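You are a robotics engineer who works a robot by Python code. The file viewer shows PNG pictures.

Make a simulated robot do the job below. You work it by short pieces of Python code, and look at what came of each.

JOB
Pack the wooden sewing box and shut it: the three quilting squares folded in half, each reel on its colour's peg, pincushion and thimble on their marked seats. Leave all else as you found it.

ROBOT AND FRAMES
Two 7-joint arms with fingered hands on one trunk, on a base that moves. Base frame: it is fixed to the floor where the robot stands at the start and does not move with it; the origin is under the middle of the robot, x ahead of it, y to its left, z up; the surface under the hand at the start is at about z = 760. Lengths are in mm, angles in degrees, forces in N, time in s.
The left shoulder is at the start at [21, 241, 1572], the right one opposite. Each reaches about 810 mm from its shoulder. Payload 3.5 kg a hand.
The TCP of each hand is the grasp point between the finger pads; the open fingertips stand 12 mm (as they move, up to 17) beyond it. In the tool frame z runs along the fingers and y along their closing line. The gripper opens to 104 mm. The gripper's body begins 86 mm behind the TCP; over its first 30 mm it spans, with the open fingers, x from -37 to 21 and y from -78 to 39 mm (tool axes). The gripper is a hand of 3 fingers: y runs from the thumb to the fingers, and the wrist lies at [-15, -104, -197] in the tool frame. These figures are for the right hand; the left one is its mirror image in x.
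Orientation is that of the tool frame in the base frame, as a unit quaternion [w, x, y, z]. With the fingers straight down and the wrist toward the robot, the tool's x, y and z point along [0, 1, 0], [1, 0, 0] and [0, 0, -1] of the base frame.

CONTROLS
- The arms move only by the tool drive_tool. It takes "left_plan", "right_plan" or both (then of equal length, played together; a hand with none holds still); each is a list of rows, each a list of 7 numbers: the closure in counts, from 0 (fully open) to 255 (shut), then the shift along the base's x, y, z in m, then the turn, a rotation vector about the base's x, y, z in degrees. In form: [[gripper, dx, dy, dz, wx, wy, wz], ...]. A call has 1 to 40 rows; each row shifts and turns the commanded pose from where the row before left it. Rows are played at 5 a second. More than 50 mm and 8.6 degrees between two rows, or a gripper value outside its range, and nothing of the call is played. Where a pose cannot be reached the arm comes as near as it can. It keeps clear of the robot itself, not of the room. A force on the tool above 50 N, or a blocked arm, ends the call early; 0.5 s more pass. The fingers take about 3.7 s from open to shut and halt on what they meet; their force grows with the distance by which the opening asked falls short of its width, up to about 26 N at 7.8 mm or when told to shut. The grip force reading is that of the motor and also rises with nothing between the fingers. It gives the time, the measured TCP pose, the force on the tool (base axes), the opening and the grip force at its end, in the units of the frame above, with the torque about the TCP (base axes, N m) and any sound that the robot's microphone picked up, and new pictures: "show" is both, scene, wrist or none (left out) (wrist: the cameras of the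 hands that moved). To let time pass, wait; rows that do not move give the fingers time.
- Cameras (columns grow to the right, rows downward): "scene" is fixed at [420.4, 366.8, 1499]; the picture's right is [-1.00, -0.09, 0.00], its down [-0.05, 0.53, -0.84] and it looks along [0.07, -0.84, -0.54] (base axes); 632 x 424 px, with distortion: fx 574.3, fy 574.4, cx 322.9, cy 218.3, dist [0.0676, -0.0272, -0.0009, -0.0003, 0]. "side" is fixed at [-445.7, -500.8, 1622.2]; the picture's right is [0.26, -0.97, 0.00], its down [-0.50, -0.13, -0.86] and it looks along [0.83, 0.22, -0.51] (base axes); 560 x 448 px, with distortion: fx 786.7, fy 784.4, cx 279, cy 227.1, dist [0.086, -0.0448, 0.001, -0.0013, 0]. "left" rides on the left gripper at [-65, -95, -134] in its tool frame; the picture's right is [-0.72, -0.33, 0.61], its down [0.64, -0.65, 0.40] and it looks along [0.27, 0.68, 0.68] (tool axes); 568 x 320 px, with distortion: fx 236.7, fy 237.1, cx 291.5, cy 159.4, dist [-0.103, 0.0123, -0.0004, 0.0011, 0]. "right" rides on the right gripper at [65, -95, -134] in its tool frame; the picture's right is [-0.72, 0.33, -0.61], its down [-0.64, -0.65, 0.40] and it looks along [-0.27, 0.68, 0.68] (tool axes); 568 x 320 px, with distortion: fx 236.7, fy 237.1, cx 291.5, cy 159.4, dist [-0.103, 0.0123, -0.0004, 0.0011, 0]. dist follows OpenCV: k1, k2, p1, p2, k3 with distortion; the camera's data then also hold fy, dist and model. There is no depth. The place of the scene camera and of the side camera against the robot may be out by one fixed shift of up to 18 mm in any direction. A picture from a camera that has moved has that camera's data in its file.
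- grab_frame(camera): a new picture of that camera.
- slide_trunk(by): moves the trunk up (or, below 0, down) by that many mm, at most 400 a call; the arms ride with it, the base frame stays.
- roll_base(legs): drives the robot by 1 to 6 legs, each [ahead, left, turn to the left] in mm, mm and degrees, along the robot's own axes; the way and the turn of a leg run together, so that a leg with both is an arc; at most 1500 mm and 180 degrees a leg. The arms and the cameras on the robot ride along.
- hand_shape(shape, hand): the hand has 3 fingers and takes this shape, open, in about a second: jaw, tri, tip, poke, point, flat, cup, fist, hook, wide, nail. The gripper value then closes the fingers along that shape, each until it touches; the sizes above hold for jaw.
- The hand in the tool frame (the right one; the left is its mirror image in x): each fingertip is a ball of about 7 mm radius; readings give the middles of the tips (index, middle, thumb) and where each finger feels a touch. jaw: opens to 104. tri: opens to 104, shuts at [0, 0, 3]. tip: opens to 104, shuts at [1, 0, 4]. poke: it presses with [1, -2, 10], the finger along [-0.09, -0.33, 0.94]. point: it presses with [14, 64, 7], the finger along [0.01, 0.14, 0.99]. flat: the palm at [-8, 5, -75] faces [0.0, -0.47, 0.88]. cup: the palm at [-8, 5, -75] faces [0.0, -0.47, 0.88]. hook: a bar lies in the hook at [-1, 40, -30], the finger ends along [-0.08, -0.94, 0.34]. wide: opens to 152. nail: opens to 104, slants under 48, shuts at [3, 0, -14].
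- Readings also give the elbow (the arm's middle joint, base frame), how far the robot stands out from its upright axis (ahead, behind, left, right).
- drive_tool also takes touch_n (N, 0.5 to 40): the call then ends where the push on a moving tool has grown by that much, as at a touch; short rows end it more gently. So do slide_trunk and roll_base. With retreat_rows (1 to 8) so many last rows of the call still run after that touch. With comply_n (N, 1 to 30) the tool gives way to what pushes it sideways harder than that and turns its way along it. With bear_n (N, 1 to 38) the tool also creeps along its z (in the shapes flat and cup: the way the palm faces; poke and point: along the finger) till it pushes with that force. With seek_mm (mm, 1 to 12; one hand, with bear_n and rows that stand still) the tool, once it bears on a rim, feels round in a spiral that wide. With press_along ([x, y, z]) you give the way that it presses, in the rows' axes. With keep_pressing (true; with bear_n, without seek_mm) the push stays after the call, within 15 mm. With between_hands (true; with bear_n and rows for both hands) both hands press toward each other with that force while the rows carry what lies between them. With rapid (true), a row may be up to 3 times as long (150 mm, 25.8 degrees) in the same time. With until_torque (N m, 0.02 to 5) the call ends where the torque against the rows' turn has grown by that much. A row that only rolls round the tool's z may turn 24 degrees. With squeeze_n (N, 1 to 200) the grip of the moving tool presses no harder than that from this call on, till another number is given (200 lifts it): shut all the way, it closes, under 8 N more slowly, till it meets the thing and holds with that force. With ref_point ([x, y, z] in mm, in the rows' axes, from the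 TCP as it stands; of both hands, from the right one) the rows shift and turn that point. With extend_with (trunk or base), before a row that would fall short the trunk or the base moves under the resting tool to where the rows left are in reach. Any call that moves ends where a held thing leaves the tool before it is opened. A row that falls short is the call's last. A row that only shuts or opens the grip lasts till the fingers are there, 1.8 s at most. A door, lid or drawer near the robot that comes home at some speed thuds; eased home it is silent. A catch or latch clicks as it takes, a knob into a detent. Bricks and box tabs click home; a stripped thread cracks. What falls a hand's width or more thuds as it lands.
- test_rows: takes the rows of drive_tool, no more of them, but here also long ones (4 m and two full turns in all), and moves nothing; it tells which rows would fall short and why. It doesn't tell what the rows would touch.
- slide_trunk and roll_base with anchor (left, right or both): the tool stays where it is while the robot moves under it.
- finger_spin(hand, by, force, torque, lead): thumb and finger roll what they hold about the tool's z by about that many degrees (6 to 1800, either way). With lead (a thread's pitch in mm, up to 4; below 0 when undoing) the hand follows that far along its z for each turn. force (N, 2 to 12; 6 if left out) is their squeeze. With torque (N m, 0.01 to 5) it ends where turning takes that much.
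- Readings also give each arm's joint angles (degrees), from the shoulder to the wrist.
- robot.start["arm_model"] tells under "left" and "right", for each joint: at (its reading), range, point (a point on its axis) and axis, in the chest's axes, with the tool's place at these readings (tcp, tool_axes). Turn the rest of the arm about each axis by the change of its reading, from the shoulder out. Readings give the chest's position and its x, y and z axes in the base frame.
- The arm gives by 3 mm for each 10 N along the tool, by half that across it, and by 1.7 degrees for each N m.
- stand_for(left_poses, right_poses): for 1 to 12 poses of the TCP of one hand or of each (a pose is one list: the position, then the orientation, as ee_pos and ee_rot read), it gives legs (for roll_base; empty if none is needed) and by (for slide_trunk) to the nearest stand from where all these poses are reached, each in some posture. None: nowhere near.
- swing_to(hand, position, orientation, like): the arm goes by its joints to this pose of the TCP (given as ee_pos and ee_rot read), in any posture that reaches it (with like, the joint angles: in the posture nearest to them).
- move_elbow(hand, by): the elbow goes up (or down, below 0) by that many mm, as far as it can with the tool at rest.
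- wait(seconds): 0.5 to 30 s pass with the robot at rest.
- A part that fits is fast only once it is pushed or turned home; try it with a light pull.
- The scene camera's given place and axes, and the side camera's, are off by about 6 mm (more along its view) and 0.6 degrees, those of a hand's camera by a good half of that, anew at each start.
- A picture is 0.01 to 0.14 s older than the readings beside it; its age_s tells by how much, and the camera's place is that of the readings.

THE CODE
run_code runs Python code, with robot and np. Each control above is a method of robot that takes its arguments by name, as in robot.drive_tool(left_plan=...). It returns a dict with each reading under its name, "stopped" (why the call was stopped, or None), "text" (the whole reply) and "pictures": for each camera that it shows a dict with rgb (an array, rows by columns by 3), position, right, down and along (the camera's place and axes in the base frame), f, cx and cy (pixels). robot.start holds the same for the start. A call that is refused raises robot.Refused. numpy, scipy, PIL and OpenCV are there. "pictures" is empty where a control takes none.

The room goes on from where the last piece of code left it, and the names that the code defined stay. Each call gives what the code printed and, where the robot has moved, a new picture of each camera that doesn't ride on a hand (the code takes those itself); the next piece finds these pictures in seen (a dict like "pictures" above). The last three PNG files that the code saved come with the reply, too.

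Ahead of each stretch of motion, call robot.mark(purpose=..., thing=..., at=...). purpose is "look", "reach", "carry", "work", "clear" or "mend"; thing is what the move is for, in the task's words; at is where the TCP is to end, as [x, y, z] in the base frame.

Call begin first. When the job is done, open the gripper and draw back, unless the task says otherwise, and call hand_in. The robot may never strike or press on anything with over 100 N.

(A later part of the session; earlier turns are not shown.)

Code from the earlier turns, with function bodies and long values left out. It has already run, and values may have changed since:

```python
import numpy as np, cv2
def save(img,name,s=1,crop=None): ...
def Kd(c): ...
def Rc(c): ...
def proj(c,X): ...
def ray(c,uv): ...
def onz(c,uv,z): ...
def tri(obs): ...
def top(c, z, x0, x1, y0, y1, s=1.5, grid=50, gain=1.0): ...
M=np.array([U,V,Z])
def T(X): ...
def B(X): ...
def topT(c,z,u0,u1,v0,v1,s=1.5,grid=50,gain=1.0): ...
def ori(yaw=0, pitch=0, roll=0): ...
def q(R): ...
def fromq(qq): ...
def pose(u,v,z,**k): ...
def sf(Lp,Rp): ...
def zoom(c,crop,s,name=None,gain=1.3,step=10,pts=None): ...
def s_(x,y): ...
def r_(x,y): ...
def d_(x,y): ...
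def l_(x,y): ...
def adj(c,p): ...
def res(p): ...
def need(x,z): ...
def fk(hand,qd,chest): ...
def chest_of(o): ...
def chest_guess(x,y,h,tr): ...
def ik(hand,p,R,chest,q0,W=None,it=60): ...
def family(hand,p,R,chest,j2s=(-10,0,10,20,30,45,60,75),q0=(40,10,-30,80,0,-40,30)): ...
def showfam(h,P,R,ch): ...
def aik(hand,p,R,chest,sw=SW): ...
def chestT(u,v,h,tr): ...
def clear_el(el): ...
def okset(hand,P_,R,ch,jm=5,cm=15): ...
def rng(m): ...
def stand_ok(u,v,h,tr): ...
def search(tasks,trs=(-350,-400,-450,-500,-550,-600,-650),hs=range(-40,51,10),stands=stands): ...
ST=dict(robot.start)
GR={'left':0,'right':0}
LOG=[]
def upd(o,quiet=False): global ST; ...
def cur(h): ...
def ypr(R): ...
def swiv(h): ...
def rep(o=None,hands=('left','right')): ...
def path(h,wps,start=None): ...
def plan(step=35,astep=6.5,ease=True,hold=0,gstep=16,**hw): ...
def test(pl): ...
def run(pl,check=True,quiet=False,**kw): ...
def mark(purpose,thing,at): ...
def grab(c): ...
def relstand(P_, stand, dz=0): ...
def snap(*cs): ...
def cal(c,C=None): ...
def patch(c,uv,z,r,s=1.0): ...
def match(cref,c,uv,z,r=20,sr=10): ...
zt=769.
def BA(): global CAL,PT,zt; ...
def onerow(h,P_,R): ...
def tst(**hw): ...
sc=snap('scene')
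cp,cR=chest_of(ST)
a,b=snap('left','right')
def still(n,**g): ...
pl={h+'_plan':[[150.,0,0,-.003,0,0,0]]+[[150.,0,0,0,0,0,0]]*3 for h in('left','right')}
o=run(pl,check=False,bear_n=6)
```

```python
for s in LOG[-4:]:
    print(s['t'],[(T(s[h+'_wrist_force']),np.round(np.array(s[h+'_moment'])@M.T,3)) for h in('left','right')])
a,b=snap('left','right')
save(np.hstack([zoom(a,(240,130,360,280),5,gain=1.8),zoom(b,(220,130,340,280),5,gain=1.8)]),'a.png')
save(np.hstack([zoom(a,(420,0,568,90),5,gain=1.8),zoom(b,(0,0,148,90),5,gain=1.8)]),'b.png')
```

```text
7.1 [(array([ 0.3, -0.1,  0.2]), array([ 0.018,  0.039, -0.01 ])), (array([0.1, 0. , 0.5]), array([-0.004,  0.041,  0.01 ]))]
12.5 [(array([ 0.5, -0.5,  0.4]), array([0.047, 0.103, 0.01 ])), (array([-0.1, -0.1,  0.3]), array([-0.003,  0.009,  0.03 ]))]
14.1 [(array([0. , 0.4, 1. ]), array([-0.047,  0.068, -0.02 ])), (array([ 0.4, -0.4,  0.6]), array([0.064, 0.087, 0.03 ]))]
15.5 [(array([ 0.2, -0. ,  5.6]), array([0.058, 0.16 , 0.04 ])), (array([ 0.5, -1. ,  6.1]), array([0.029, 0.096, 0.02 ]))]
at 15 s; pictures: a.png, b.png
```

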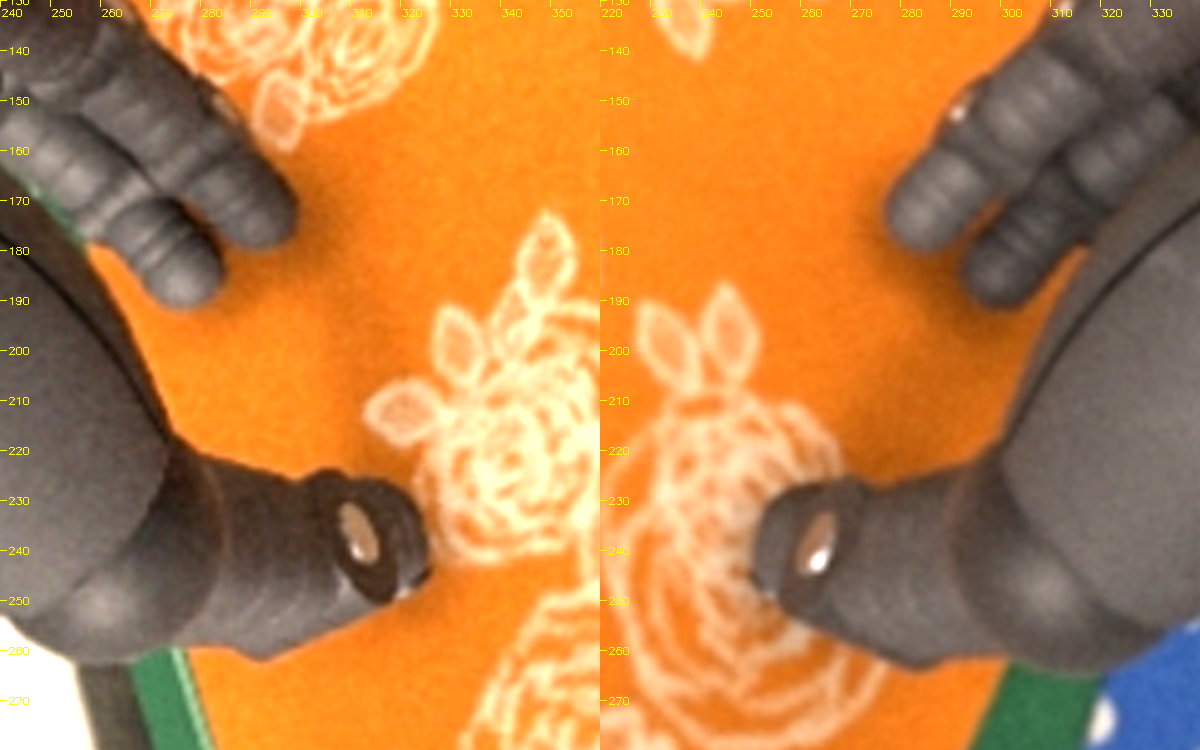

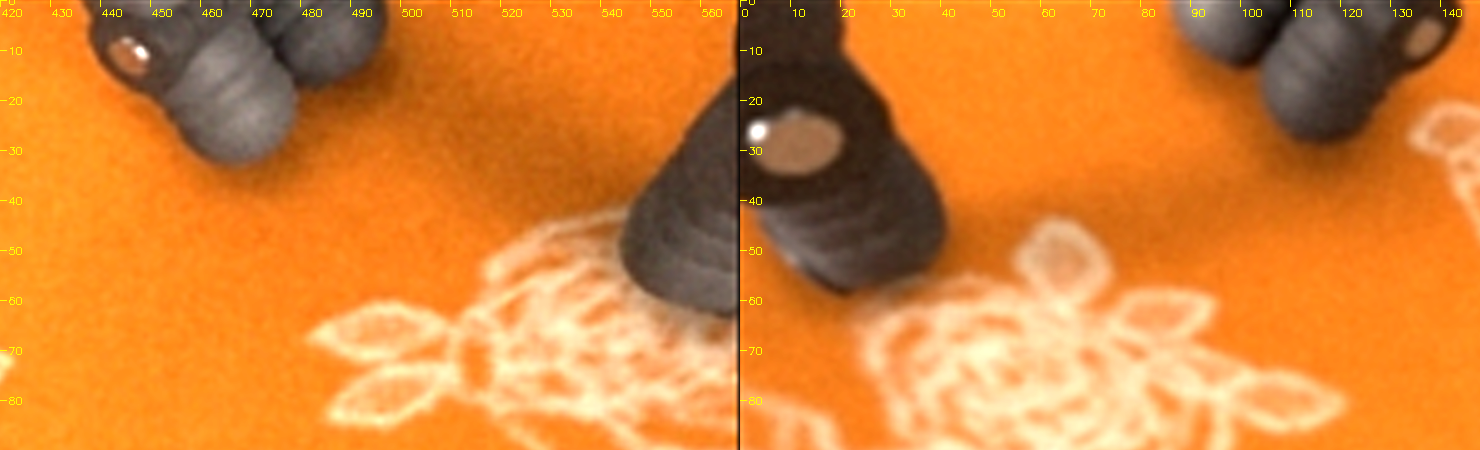

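```python
pl={h+'_plan':[[float(g),0,0,0,0,0,0] for g in (171,192,213,234,255,255,255)] for h in('left','right')}
o=run(pl,check=False,bear_n=6)
print(o['text'])
a,b=snap('left','right'); save(np.vstack([a['rgb'],b['rgb']]),'a.png',2)
```

```text
t 16.6 stopped: stopped in row 2 (left hand): the held thing left the tool; the commanded pose is now the measured one
  left [632.3 -27.1 771.5] ypr [0.1 0.2 0.1] F [-3.5 -0.1  6.3] gap 21.4 gf 0.0 elbow [248.7  -0.8 965. ] sw 38 q [ 40  24 -30  76  31 -58   7]
  right [ 629.8 -201.2  771. ] ypr [-0.3 -0.   0. ] F [ 1.3 -0.7  2.5] gap 16.7 gf 20.6 elbow [ 439.2 -478.3 1012. ] sw 66 q [ 59 -10 -73  55   8 -78  82]
  base [ 109.3 -407.6] 14.8 chest [ 155.2 -390.3 1192.7] pitch 7.9 trunk [-286.0, 468.0] out [660.0, 240.0, 420.0, 300.0]
t: 16.6
left_ee_pos: [583.6, -244.8, 771.5]
left_ee_rot: [0.001, 0.82, 0.572, 0.002]
left_wrist_force: [-3.3, 1.1, 6.3]
left_mean force: [1.35, -0.85, 2.24]
left_moment: [0.03, 0.0, 0.0]
left_finger_gap: 21.4
left_grip_force: 0.0
left_shape: jaw
left_fingertips: [[-7.2, 16.6, 2.9], [11.6, 17.4, 3.4], [-0.2, -17.9, 1.6]]
left_joint angles: [40.1, 24.4, -30.5, 76.5, 30.7, -58.5, 6.9]
left_elbow: [233.0, -87.0, 965.0]
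right_ee_pos: [520.9, -407.2, 771.0]
right_ee_rot: [0.0, 0.822, 0.569, 0.0]
right_wrist_force: [1.0, -1.1, 2.5]
right_mean force: [-0.8, 0.21, 3.3]
right_moment: [0.14, 0.07, 0.05]
right_finger_gap: 16.7
right_grip_force: 20.6
right_shape: jaw
right_fingertips: [[5.8, 10.7, 2.0], [-11.9, 12.1, 0.5], [2.8, -1.8, -1.4]]
right_joint angles: [58.6, -10.5, -72.7, 54.6, 8.3, -77.9, 81.8]
right_elbow: [246.0, -601.0, 1012.0]
left joints allow a turn about the tool's z of: [60.0, -50.0]
right joints allow a turn about the tool's z of: [20.0, -100.0]
trunk travel left (down, up): [-286.0, 468.0]
robot x, y, heading: [-38.9, -420.2, -5.5]
stands out: [660.0, 240.0, 420.0, 300.0]
chest position: [10.2, -419.9, 1192.7]
chest axes: [[0.9864, -0.0907, -0.1373], [0.0916, 0.9958, 0.0001], [0.1368, -0.0127, 0.9905]]
stopped in row 2 (left hand): the held thing left the tool; the commanded pose is now the measured one
at 17 s; pictures: scene, side, a.png
```

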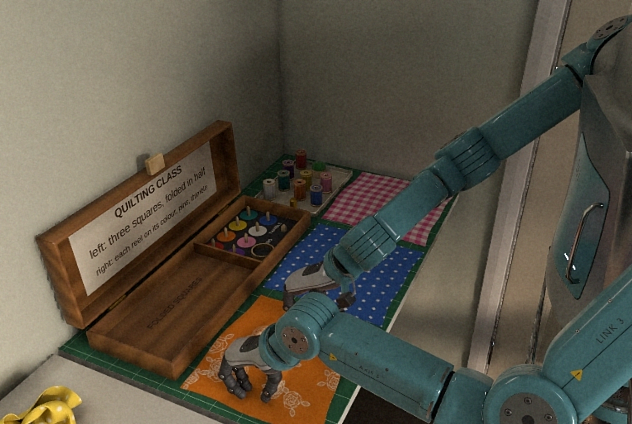

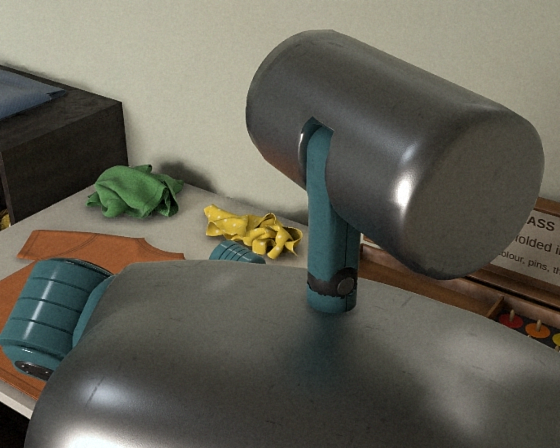

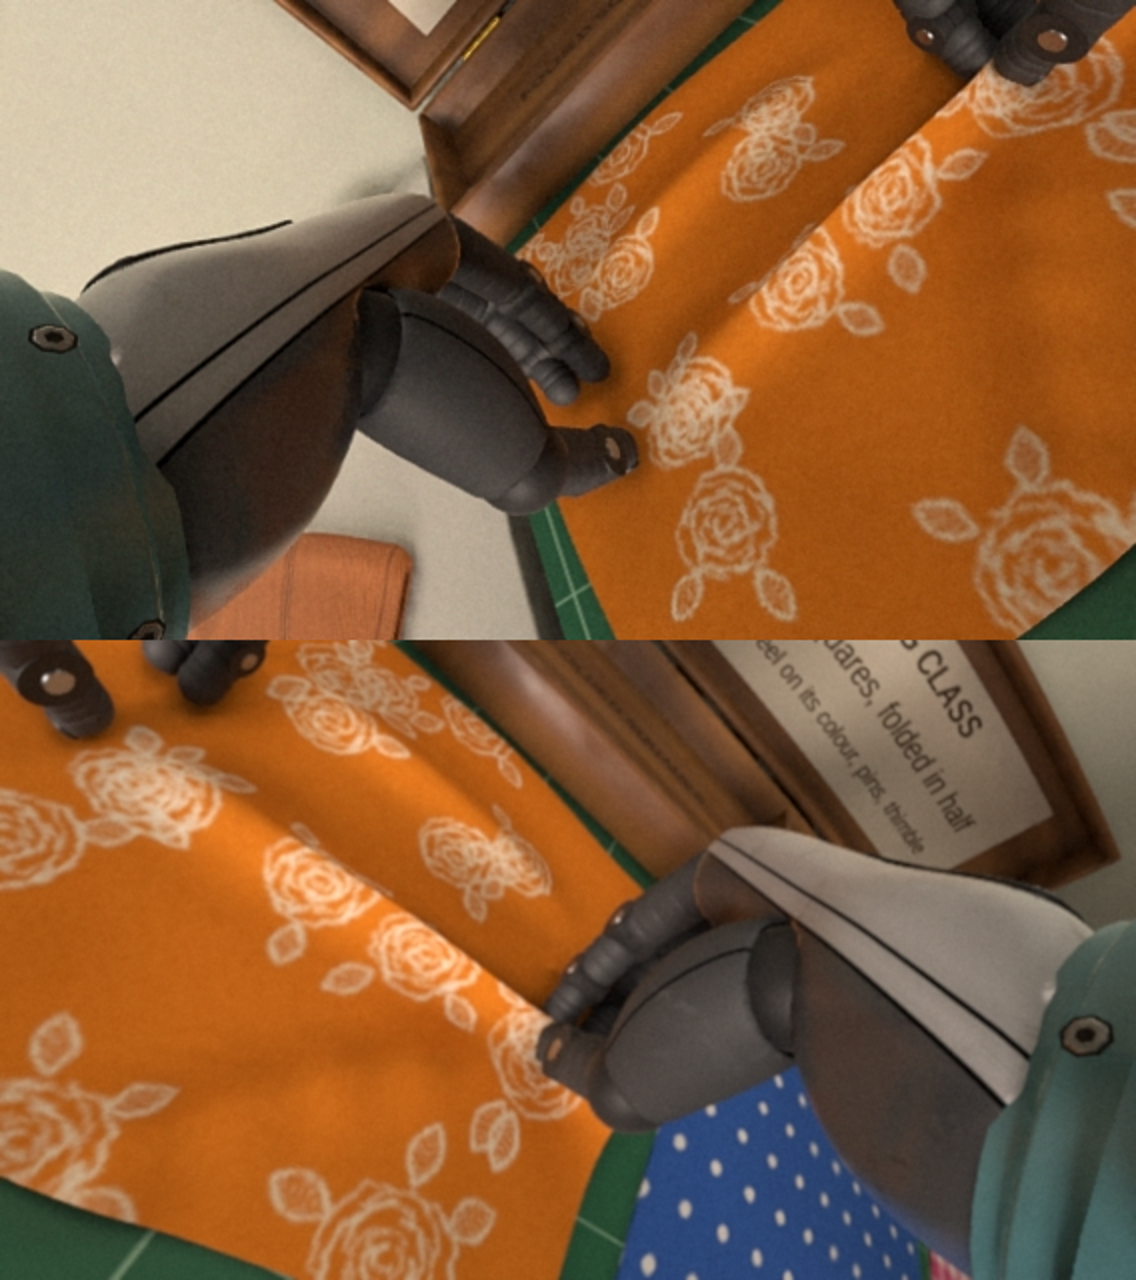

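```python
sc=snap('scene')
save(np.hstack([topT(cal(a),zt,490,780,-260,40,2.4),topT(cal(b),zt,490,780,-260,40,2.4)]),'a.png')
save(np.hstack([zoom(a,(420,0,568,110),5,gain=1.6),zoom(b,(200,130,348,240),5,gain=1.6)]),'b.png')
save(zoom(sc,(170,270,400,424),6,gain=1.5),'c.png')
```

```text
at 17 s; pictures: a.png, b.png, c.png
```

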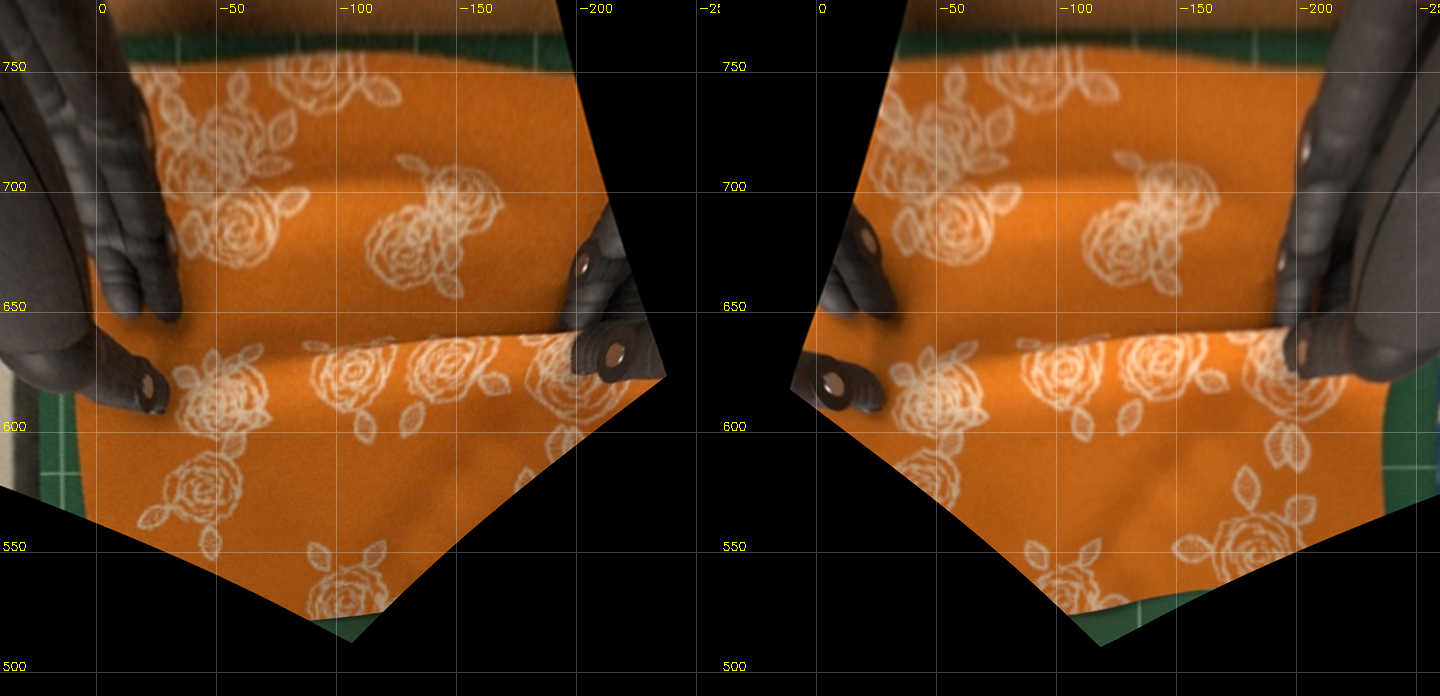

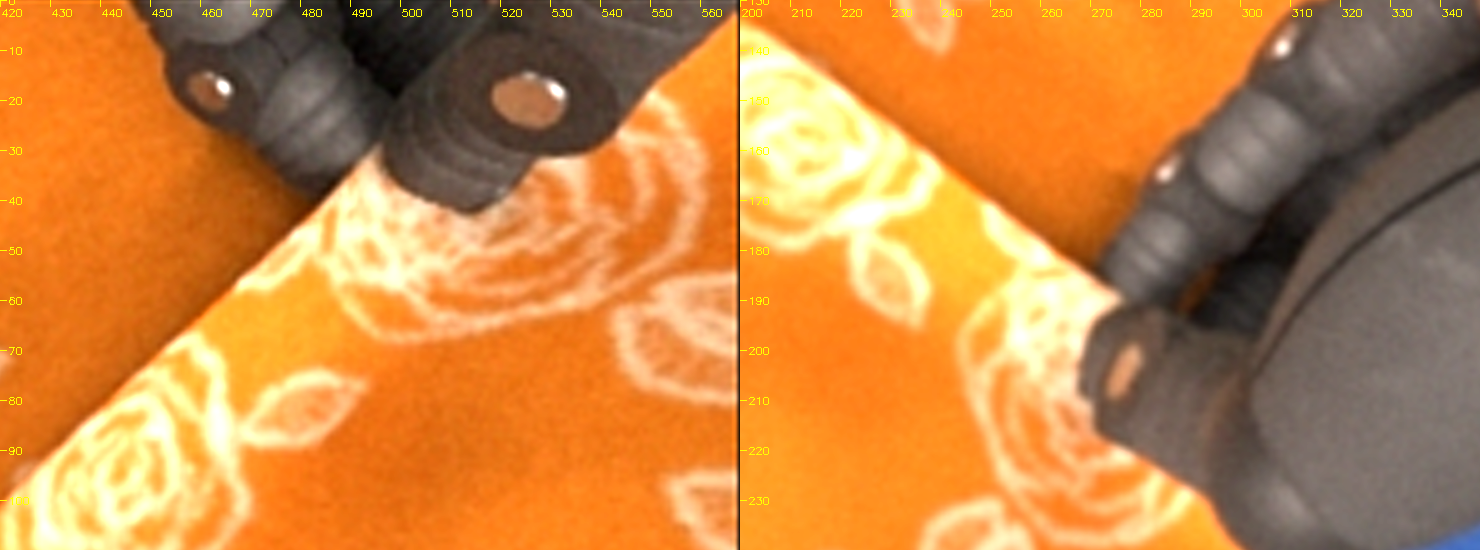

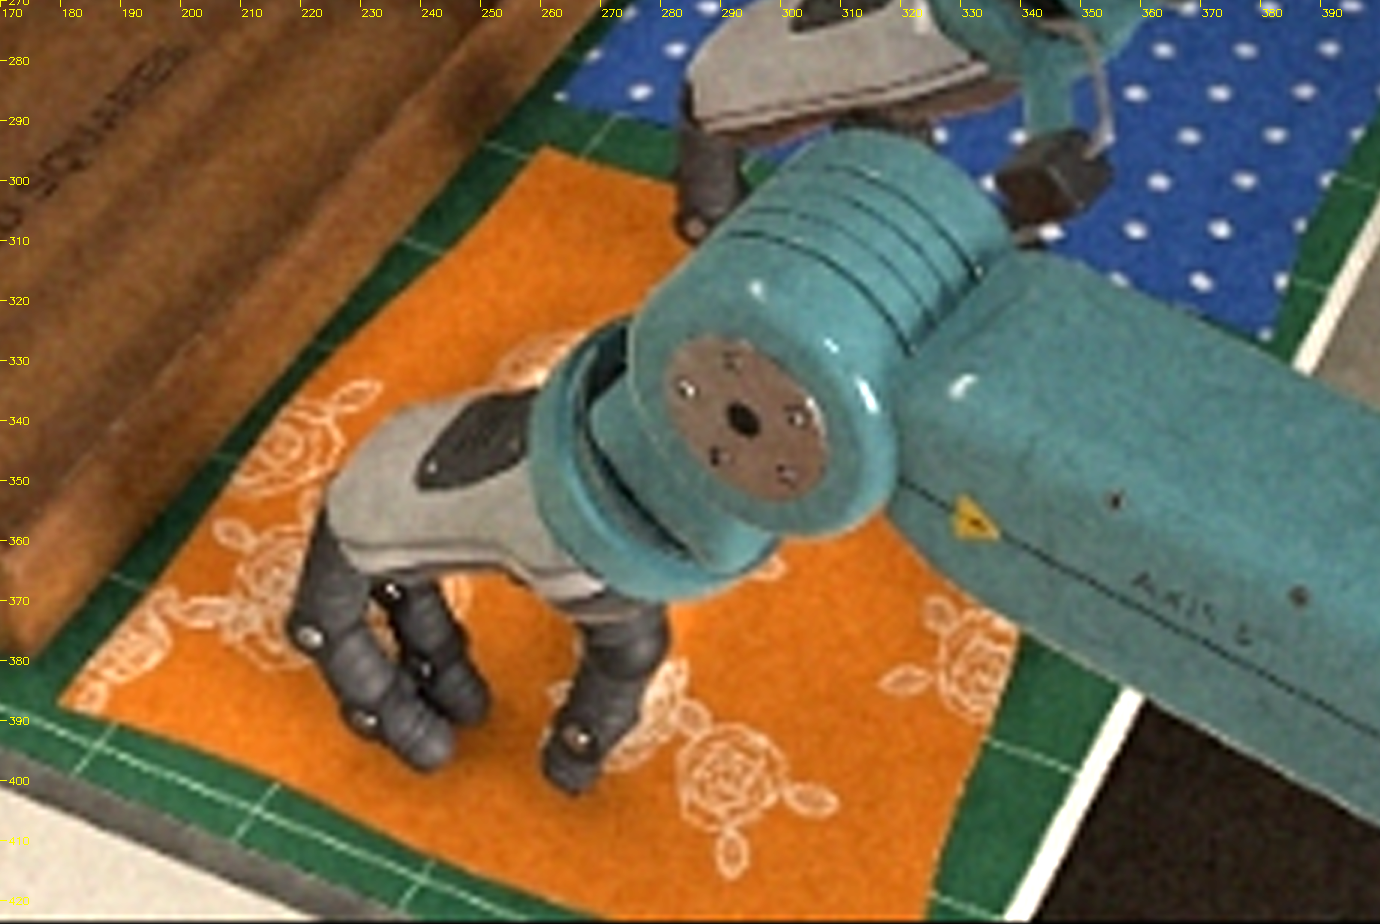

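```python
GR['left']=200
mark('mend','orange quilting square',[635,-29,772])
o=run(plan(left=[([633,-27.5,777],ori(pitch=-1),195),([635,-29,776],ori(pitch=-2.3),150)],gstep=20,hold=1),check=False)
o=run({'left_plan':[[150.,0,0,-.002,0,0,0]]+[[150.,0,0,0,0,0,0]]*3},check=False,bear_n=7)
print(ST['left_moment'],ST['left_fingertips'])
o=run({'left_plan':[[255.,0,0,0,0,0,0]]*2},check=False,bear_n=7)
print(o['text'])
a,b=snap('left','right'); save(np.vstack([a['rgb'],b['rgb']]),'a.png',2)
```

```text
t 18.8 stopped: stopped in row 5 (right hand): the held thing left the tool; the commanded pose is now the measured one
  left [635.7 -29.9 774.2] ypr [ 0.1 -2.6 -0.1] F [-0.2 -0.2  0.4] gap 42.5 gf 0.1 elbow [260.5  -3.9 971. ] sw 38 q [ 43  23 -31  74  32 -62   6]
  right [ 630.4 -200.7  772.7] ypr [-0.3 -0.1  0.1] F [ 0.6 -0.5  1.6] gap 32.9 gf 0.0 elbow [ 440.2 -478.  1012. ] sw 66 q [ 59 -10 -73  55   8 -78  82]
  base [ 109.3 -407.6] 14.8 chest [ 156.1 -390.  1192.6] pitch 7.9 trunk [-287.0, 467.0] out [680.0, 240.0, 420.0, 300.0]
t 20.2 stopped: None
  left [636.9 -30.3 773.1] ypr [ 0.1 -1.8 -0.2] F [-0.9 -1.   7.2] gap 40.9 gf 0.1 elbow [259.6  -4.2 970. ] sw 38 q [ 42  23 -31  74  31 -60   6]
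  right [ 630.  -201.   772.8] ypr [-0.3 -0.   0. ] F [ 0.1 -0.3  2.4] gap 25.4 gf 0.0 elbow [ 440.2 -478.  1012. ] sw 66 q [ 59 -10 -73  55   8 -78  82]
  base [ 109.3 -407.6] 14.8 chest [ 155.3 -390.4 1192.7] pitch 7.9 trunk [-287.0, 467.0] out [680.0, 240.0, 420.0, 300.0]
[0.02, -0.18, 0.01] [[-6.3, 26.3, 5.1], [11.4, 28.2, 4.1], [0.1, -29.4, 2.6]]
t 23.8 stopped: None
  left [637.  -29.4 771.7] ypr [ 0.2 -2.  -0.1] F [0.4 2.  6.2] gap 0.0 gf 26.1 elbow [259.9  -5.1 970. ] sw 38 q [ 42  23 -31  74  31 -60   6]
  right [ 630.3 -200.9  772.7] ypr [-0.3 -0.1  0.1] F [ 0.5 -1.   2.2] gap 26.6 gf 0.0 elbow [ 440.2 -478.  1012. ] sw 66 q [ 59 -10 -72  55   8 -78  82]
  base [ 109.3 -407.6] 14.8 chest [ 155.7 -390.  1192.7] pitch 7.9 trunk [-287.0, 467.0] out [660.0, 240.0, 420.0, 300.0]
t: 23.8
left_ee_pos: [587.2, -248.6, 771.7]
left_ee_rot: [-0.014, 0.82, 0.573, -0.011]
left_wrist_force: [1.1, 1.7, 6.2]
left_mean force: [0.97, 0.2, 5.41]
left_moment: [-0.03, -0.06, 0.04]
left_finger_gap: 0.0
left_grip_force: 26.1
left_shape: jaw
left_fingertips: [[-7.0, 17.8, 2.9], [9.1, -8.1, -0.3], [-0.9, 12.1, -2.1]]
left_joint angles: [42.4, 23.0, -31.1, 73.7, 31.2, -60.5, 6.3]
left_elbow: [242.0, -95.0, 970.0]
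right_ee_pos: [521.5, -407.1, 772.7]
right_ee_rot: [-0.001, 0.822, 0.569, 0.0]
right_wrist_force: [0.1, -1.1, 2.2]
right_mean force: [0.23, -0.59, 2.01]
right_moment: [0.1, 0.06, 0.03]
right_finger_gap: 26.6
right_grip_force: 0.0
right_shape: jaw
right_fingertips: [[5.7, 20.0, 4.1], [-10.9, 20.1, 3.4], [-0.3, -21.3, 3.2]]
right_joint angles: [58.7, -10.4, -72.5, 54.8, 8.4, -78.2, 81.6]
right_elbow: [247.0, -601.0, 1012.0]
left joints allow a turn about the tool's z of: [50.0, -50.0]
trunk travel left (down, up): [-287.0, 467.0]
robot x, y, heading: [-38.9, -420.2, -5.5]
stands out: [660.0, 240.0, 420.0, 300.0]
chest position: [10.7, -419.8, 1192.7]
chest axes: [[0.9863, -0.0908, -0.1378], [0.0916, 0.9958, 0.0], [0.1372, -0.0126, 0.9905]]
at 24 s; pictures: scene, side, a.png
```

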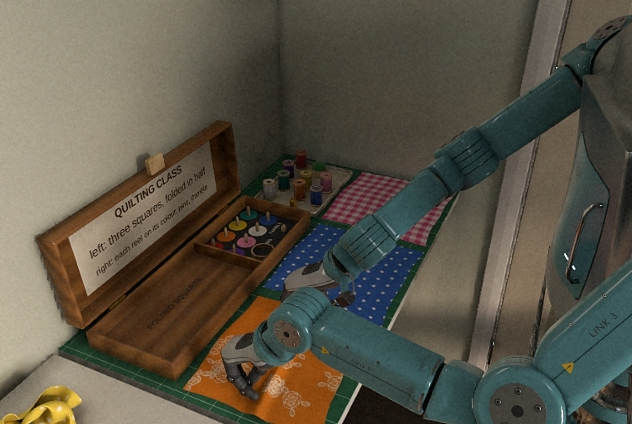

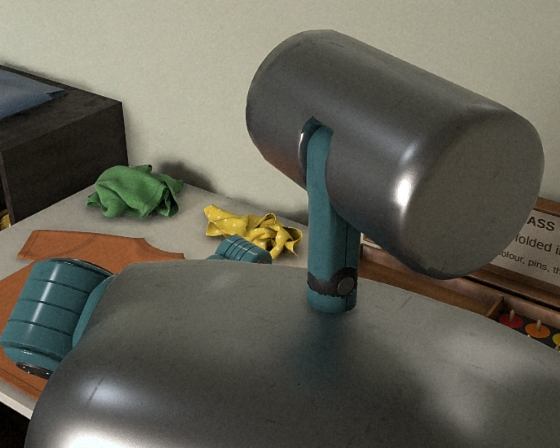

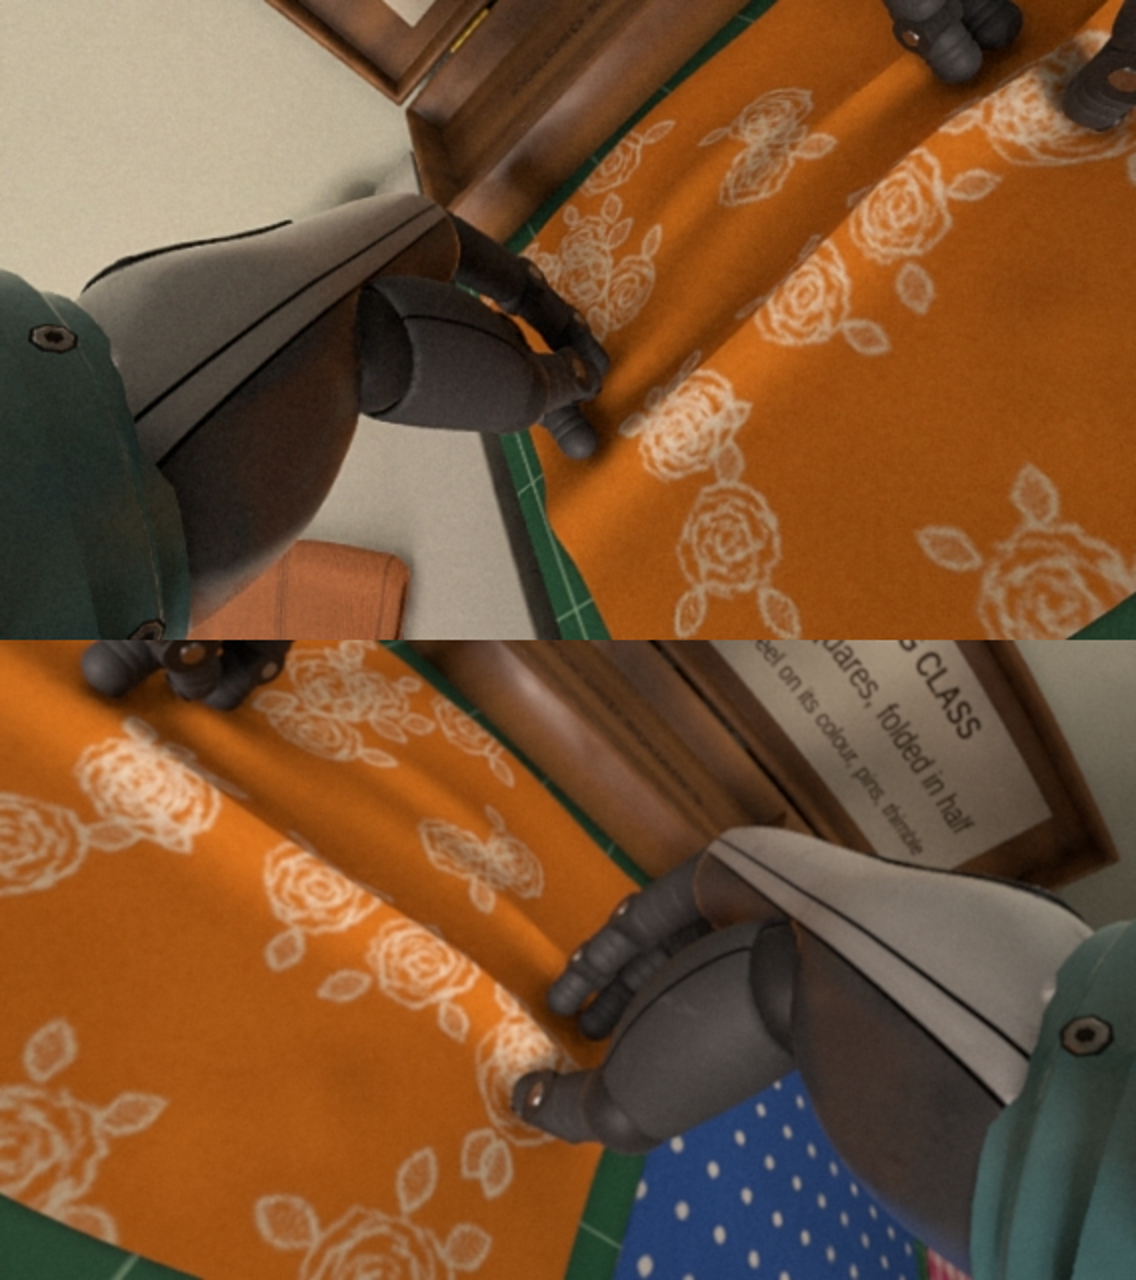

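```python
def cnt(gap): return float(round(np.interp(gap,[0,41.5,103.7],[255,150,0])))
GR['right']=192; GR['left']=255
mark('mend','orange quilting square',[633,-114,778])
pl=plan(left=[([637,-29,786],ori(pitch=-1.5),255),([632,-29,786],ori(pitch=-1),cnt(55)),([630,-29,779],ori(pitch=-1),cnt(60))],
        right=[([631,-201,786],ori(pitch=-.5),192),([636,-201,786],ori(pitch=-1),cnt(43)),([638,-201,779],ori(pitch=-1),cnt(47))],gstep=14,step=8,hold=2)
o=run(pl,check=False)
for h in('left','right'): print(ST[h+'_fingertips'],np.array(ST[h+'_moment'])@M.T)
a,b=snap('left','right'); save(np.vstack([a['rgb'],b['rgb']]),'a.png',2)
save(np.hstack([topT(cal(a),zt,490,780,-260,40,2.4),topT(cal(b),zt,490,780,-260,40,2.4)]),'b.png')
```

```text
t 27.8 stopped: None
  left [628.3 -29.8 774.7] ypr [ 0.1 -1.5 -0.1] F [0.4 0.  0.6] gap 59.2 gf 0.1 elbow [249.3   0.5 966. ] sw 38 q [ 40  24 -30  78  31 -61   7]
  right [ 638.1 -201.3  778.2] ypr [ 0.1 -0.7  0.2] F [-0.1 -0.4  0.4] gap 47.2 gf 0.0 elbow [ 460.2 -480.2 1036. ] sw 79 q [ 66  -9 -83  54  20 -76  86]
  base [ 109.3 -407.6] 14.8 chest [ 156.2 -389.9 1192.4] pitch 8.0 trunk [-287.0, 467.0] out [670.0, 240.0, 430.0, 300.0]
[[-5.2, 36.5, 3.9], [10.5, 37.0, 3.5], [-0.6, -37.8, 2.8]] [ 0.00282199  0.10766632 -0.01      ]
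[[5.9, 31.3, 4.0], [-10.9, 30.8, 4.4], [0.1, -32.4, 3.3]] [0.04933462 0.03957392 0.02      ]
at 28 s; pictures: scene, side, a.png, b.png
```

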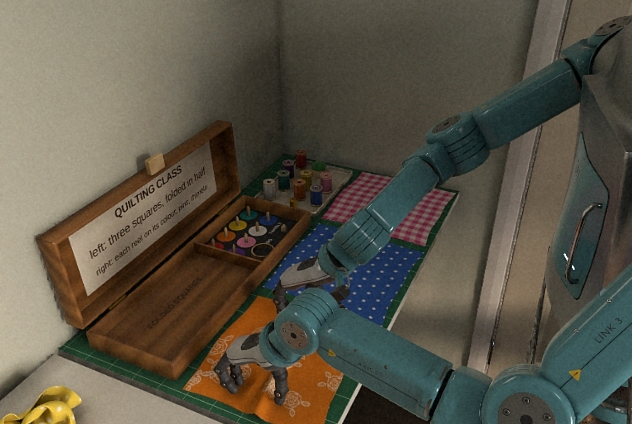

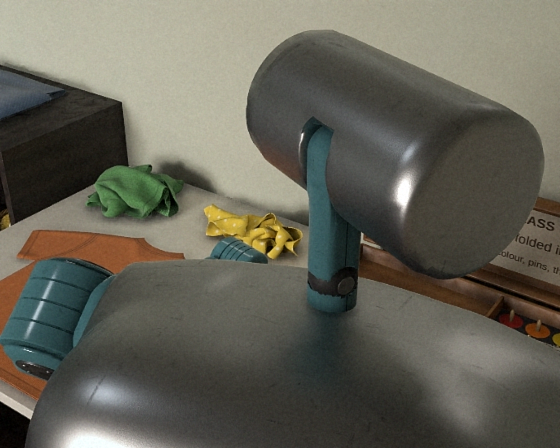

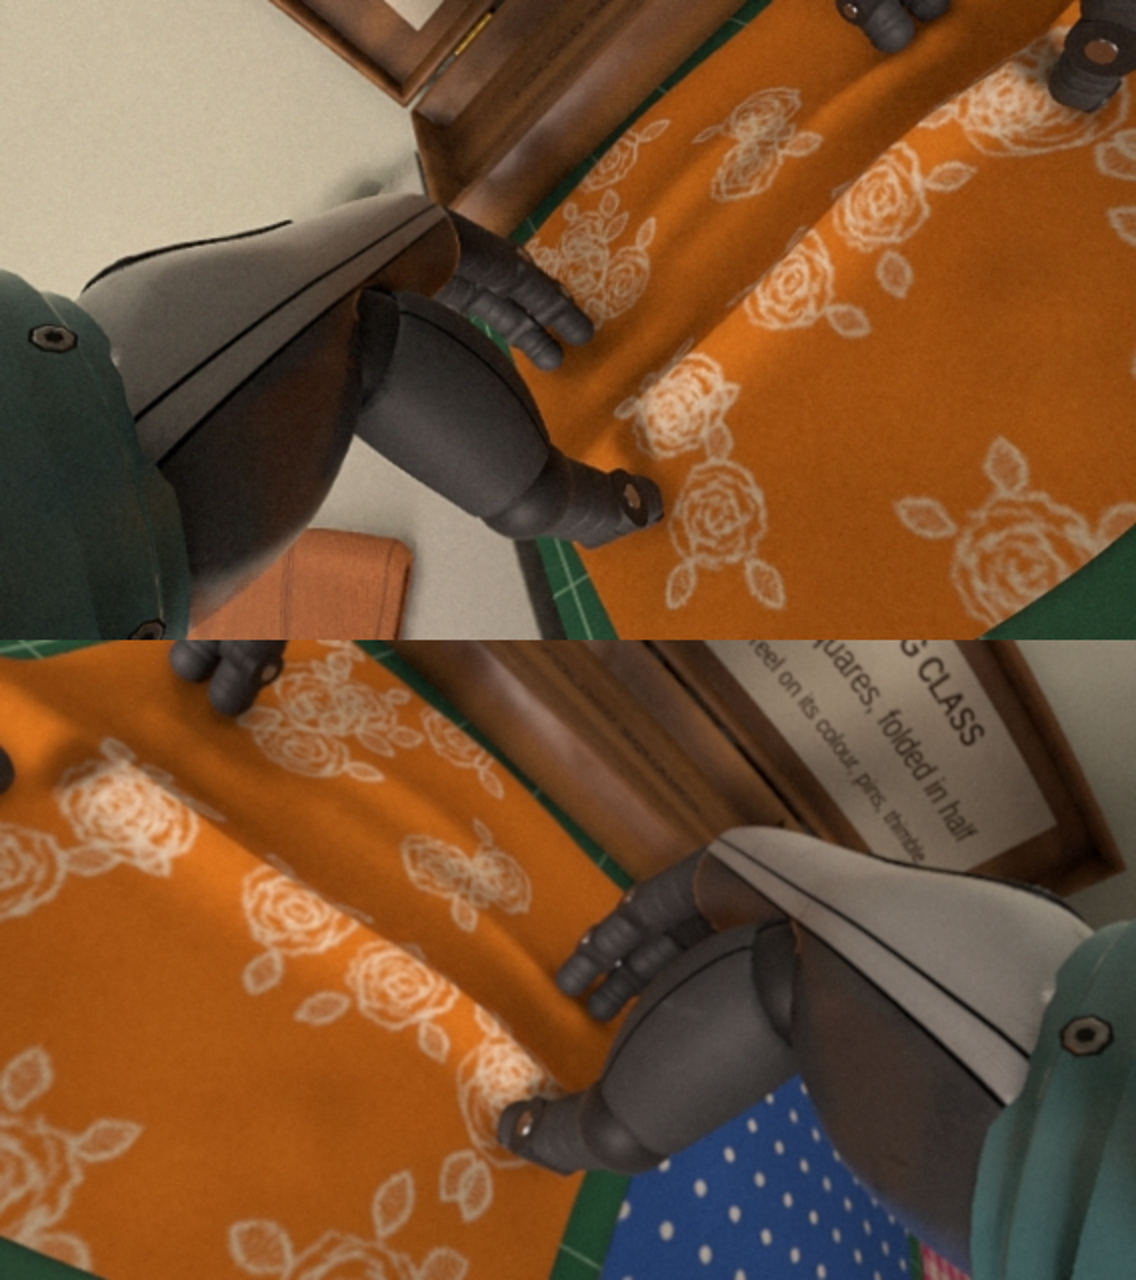

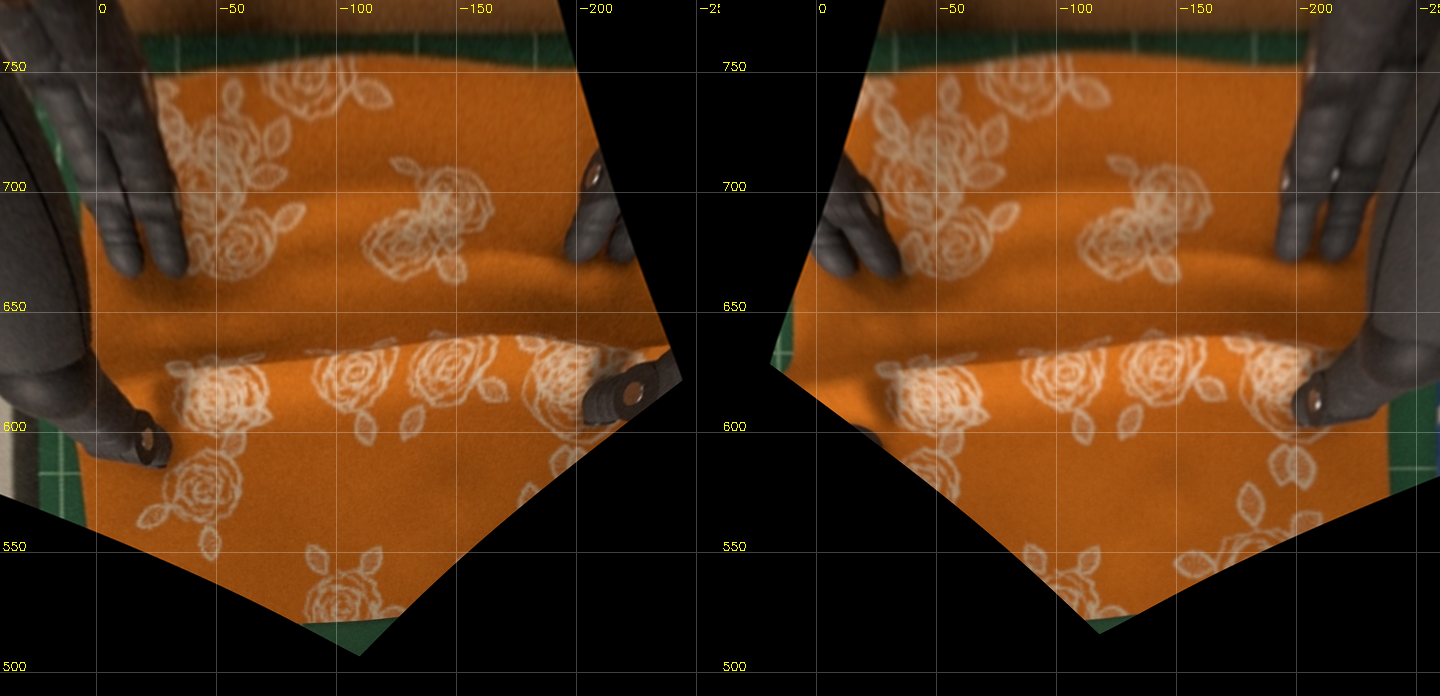

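```python
def rowT(g,d=(0,0,0),w=(0,0,0)): return [float(g),*map(float,B(d)/1000),*map(float,B(w))]
def mom(h): return np.round(np.array(ST[h+'_moment'])@M.T,2)
mark('work','orange quilting square',[633,-114,772])
gl,gr=GR['left'],GR['right']
o=run({'left_plan':[rowT(gl,(2,0,0),(0,-.4,0))]+[rowT(gl)]*3,'right_plan':[rowT(gr,(0,0,-4))]+[rowT(gr)]*3},check=False,bear_n=5)
for h in('left','right'): print(ST[h+'_fingertips'],mom(h))
o=run({'left_plan':[rowT(g) for g in np.linspace(gl,180,6)[1:]],'right_plan':[rowT(g) for g in np.linspace(gr,180,6)[1:]]},check=False,bear_n=5)
for h in('left','right'): print(ST[h+'_fingertips'],mom(h))
a,b=snap('left','right'); save(np.vstack([a['rgb'],b['rgb']]),'a.png',2)
save(np.hstack([topT(cal(a),zt,490,780,-260,40,2.4),topT(cal(b),zt,490,780,-260,40,2.4)]),'b.png')
```

```text
t 29.0 stopped: None
  left [630.5 -29.  772.8] ypr [ 0.2 -0.9 -0.1] F [-1.   1.5  4.8] gap 59.9 gf 0.1 elbow [250.   -1.4 966. ] sw 38 q [ 40  24 -31  77  31 -60   7]
  right [ 638.2 -200.5  772.6] ypr [ 0.2 -0.6 -0. ] F [ 0.3 -0.5  6.6] gap 47.9 gf 0.2 elbow [ 456.6 -476.2 1035. ] sw 79 q [ 65 -10 -83  52  20 -75  86]
  base [ 109.3 -407.6] 14.8 chest [ 155.3 -390.2 1192.6] pitch 7.9 trunk [-287.0, 467.0] out [670.0, 240.0, 420.0, 300.0]
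[[-5.2, 36.5, 3.9], [11.1, 36.0, 4.5], [-0.6, -37.8, 2.8]] [ 0.01 -0.08  0.03]
[[5.9, 31.3, 4.0], [-10.9, 30.8, 4.4], [0.1, -32.4, 3.3]] [-0.07 -0.06 -0.01]
t 31.5 stopped: None
  left [632.2 -29.6 771.6] ypr [ 0.1 -0.9 -0.1] F [ 3.2 -0.1  4.5] gap 28.3 gf 3.2 elbow [251.3  -1.9 966. ] sw 38 q [ 41  24 -31  76  31 -60   7]
  right [ 638.6 -200.6  772.8] ypr [ 0.2 -0.8  0. ] F [ 1.9 -0.8  4.9] gap 31.5 gf 0.0 elbow [ 456.6 -476.2 1035. ] sw 79 q [ 65 -10 -83  52  20 -75  86]
  base [ 109.4 -407.6] 14.8 chest [ 156.  -390.2 1192.4] pitch 7.9 trunk [-287.0, 467.0] out [670.0, 240.0, 420.0, 300.0]
[[-6.1, 17.8, 3.2], [11.0, 23.9, 3.5], [-2.0, -9.6, 0.6]] [ 0.01 -0.08  0.03]
[[5.6, 21.9, 4.3], [-10.9, 24.0, 3.4], [0.2, -21.8, 2.4]] [-0.   -0.02  0.03]
at 32 s; pictures: scene, side, a.png, b.png
```

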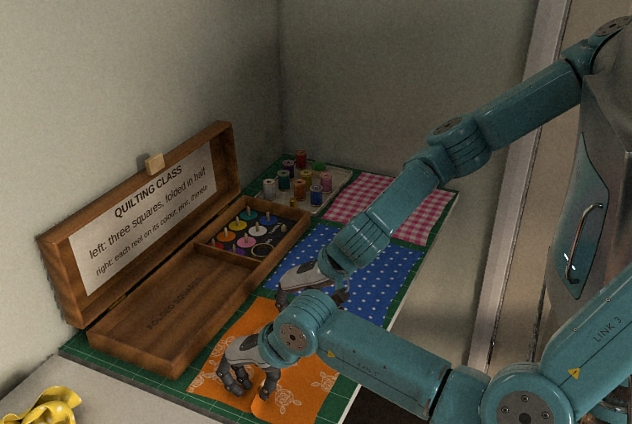

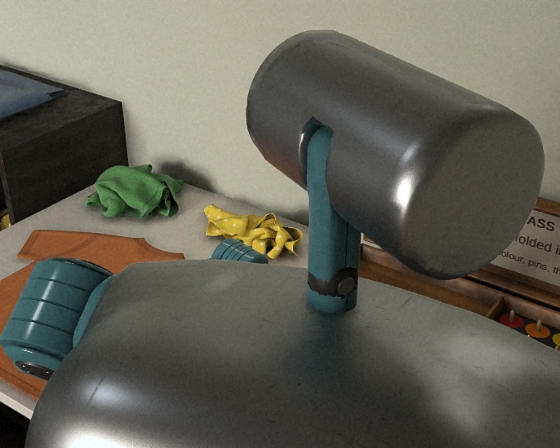

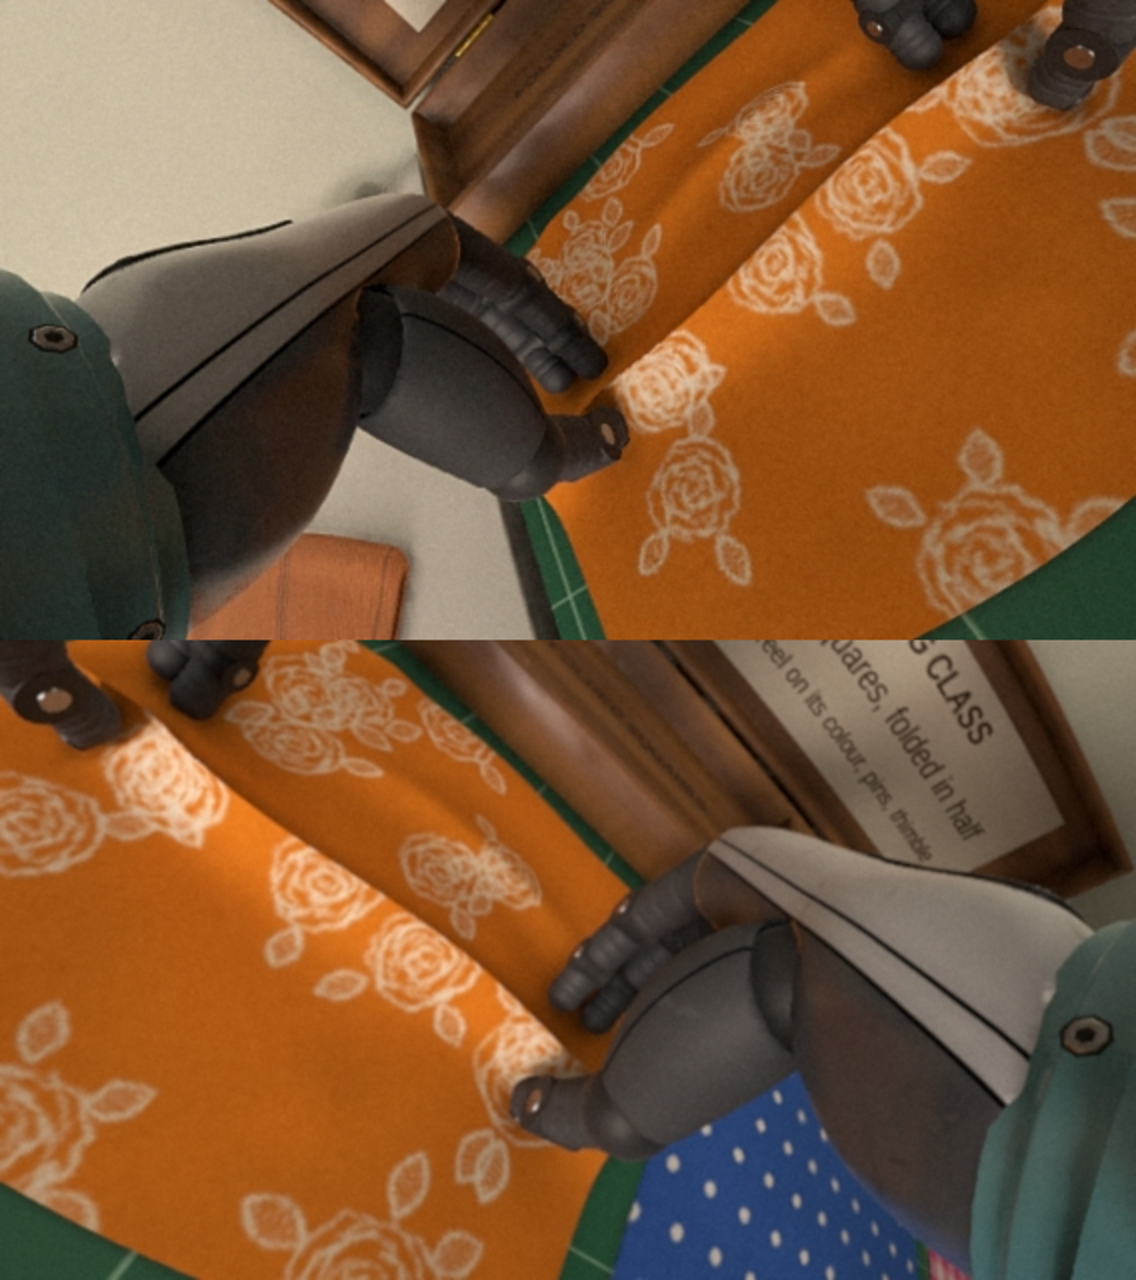

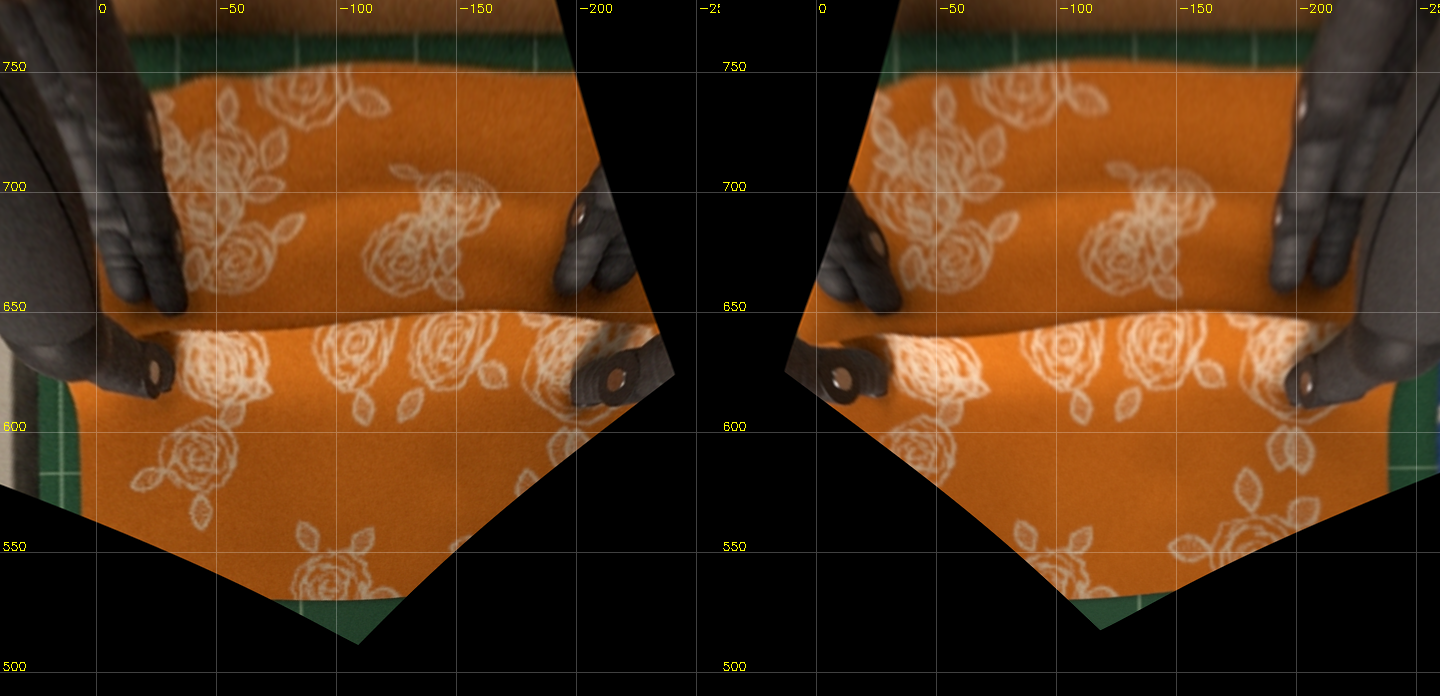

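```python
o=run({'left_plan':[rowT(255)]*2,'right_plan':[rowT(255)]*2},check=False,bear_n=2.5,squeeze_n=9)
for h in('left','right'): print(ST[h+'_fingertips'],mom(h))
print([l for l in o['text'].split('\n') if 'touch' in l or 'feel' in l])
a,b=snap('left','right'); save(np.vstack([a['rgb'],b['rgb']]),'a.png',2)
save(np.hstack([topT(cal(a),zt,490,780,-260,40,2.4),topT(cal(b),zt,490,780,-260,40,2.4)]),'b.png')
```

```text
t 34.7 stopped: None
  left [630.9 -29.8 771.1] ypr [ 0.1 -0.9 -0.1] F [1.9 0.1 2.6] gap 13.1 gf 8.7 elbow [250.   -1.4 965. ] sw 38 q [ 40  24 -31  77  31 -60   7]
  right [ 638.3 -200.8  774.3] ypr [ 0.2 -1.1  0.1] F [ 0.9 -0.1  1.4] gap 0.4 gf 9.0 elbow [ 457.8 -476.8 1035. ] sw 79 q [ 65 -10 -83  53  20 -75  86]
  base [ 109.3 -407.6] 14.8 chest [ 156.2 -390.  1192.4] pitch 8.0 trunk [-287.0, 467.0] out [660.0, 240.0, 420.0, 300.0]
[[-6.1, 8.2, 2.1], [11.3, 17.5, 3.7], [-0.9, -3.2, -0.1]] [ 0.01  0.03 -0.01]
[[6.5, 1.1, 3.4], [-11.2, 17.8, 2.4], [-2.3, -1.9, 2.0]] [0.01 0.13 0.01]
[]
at 35 s; pictures: scene, side, a.png, b.png
```

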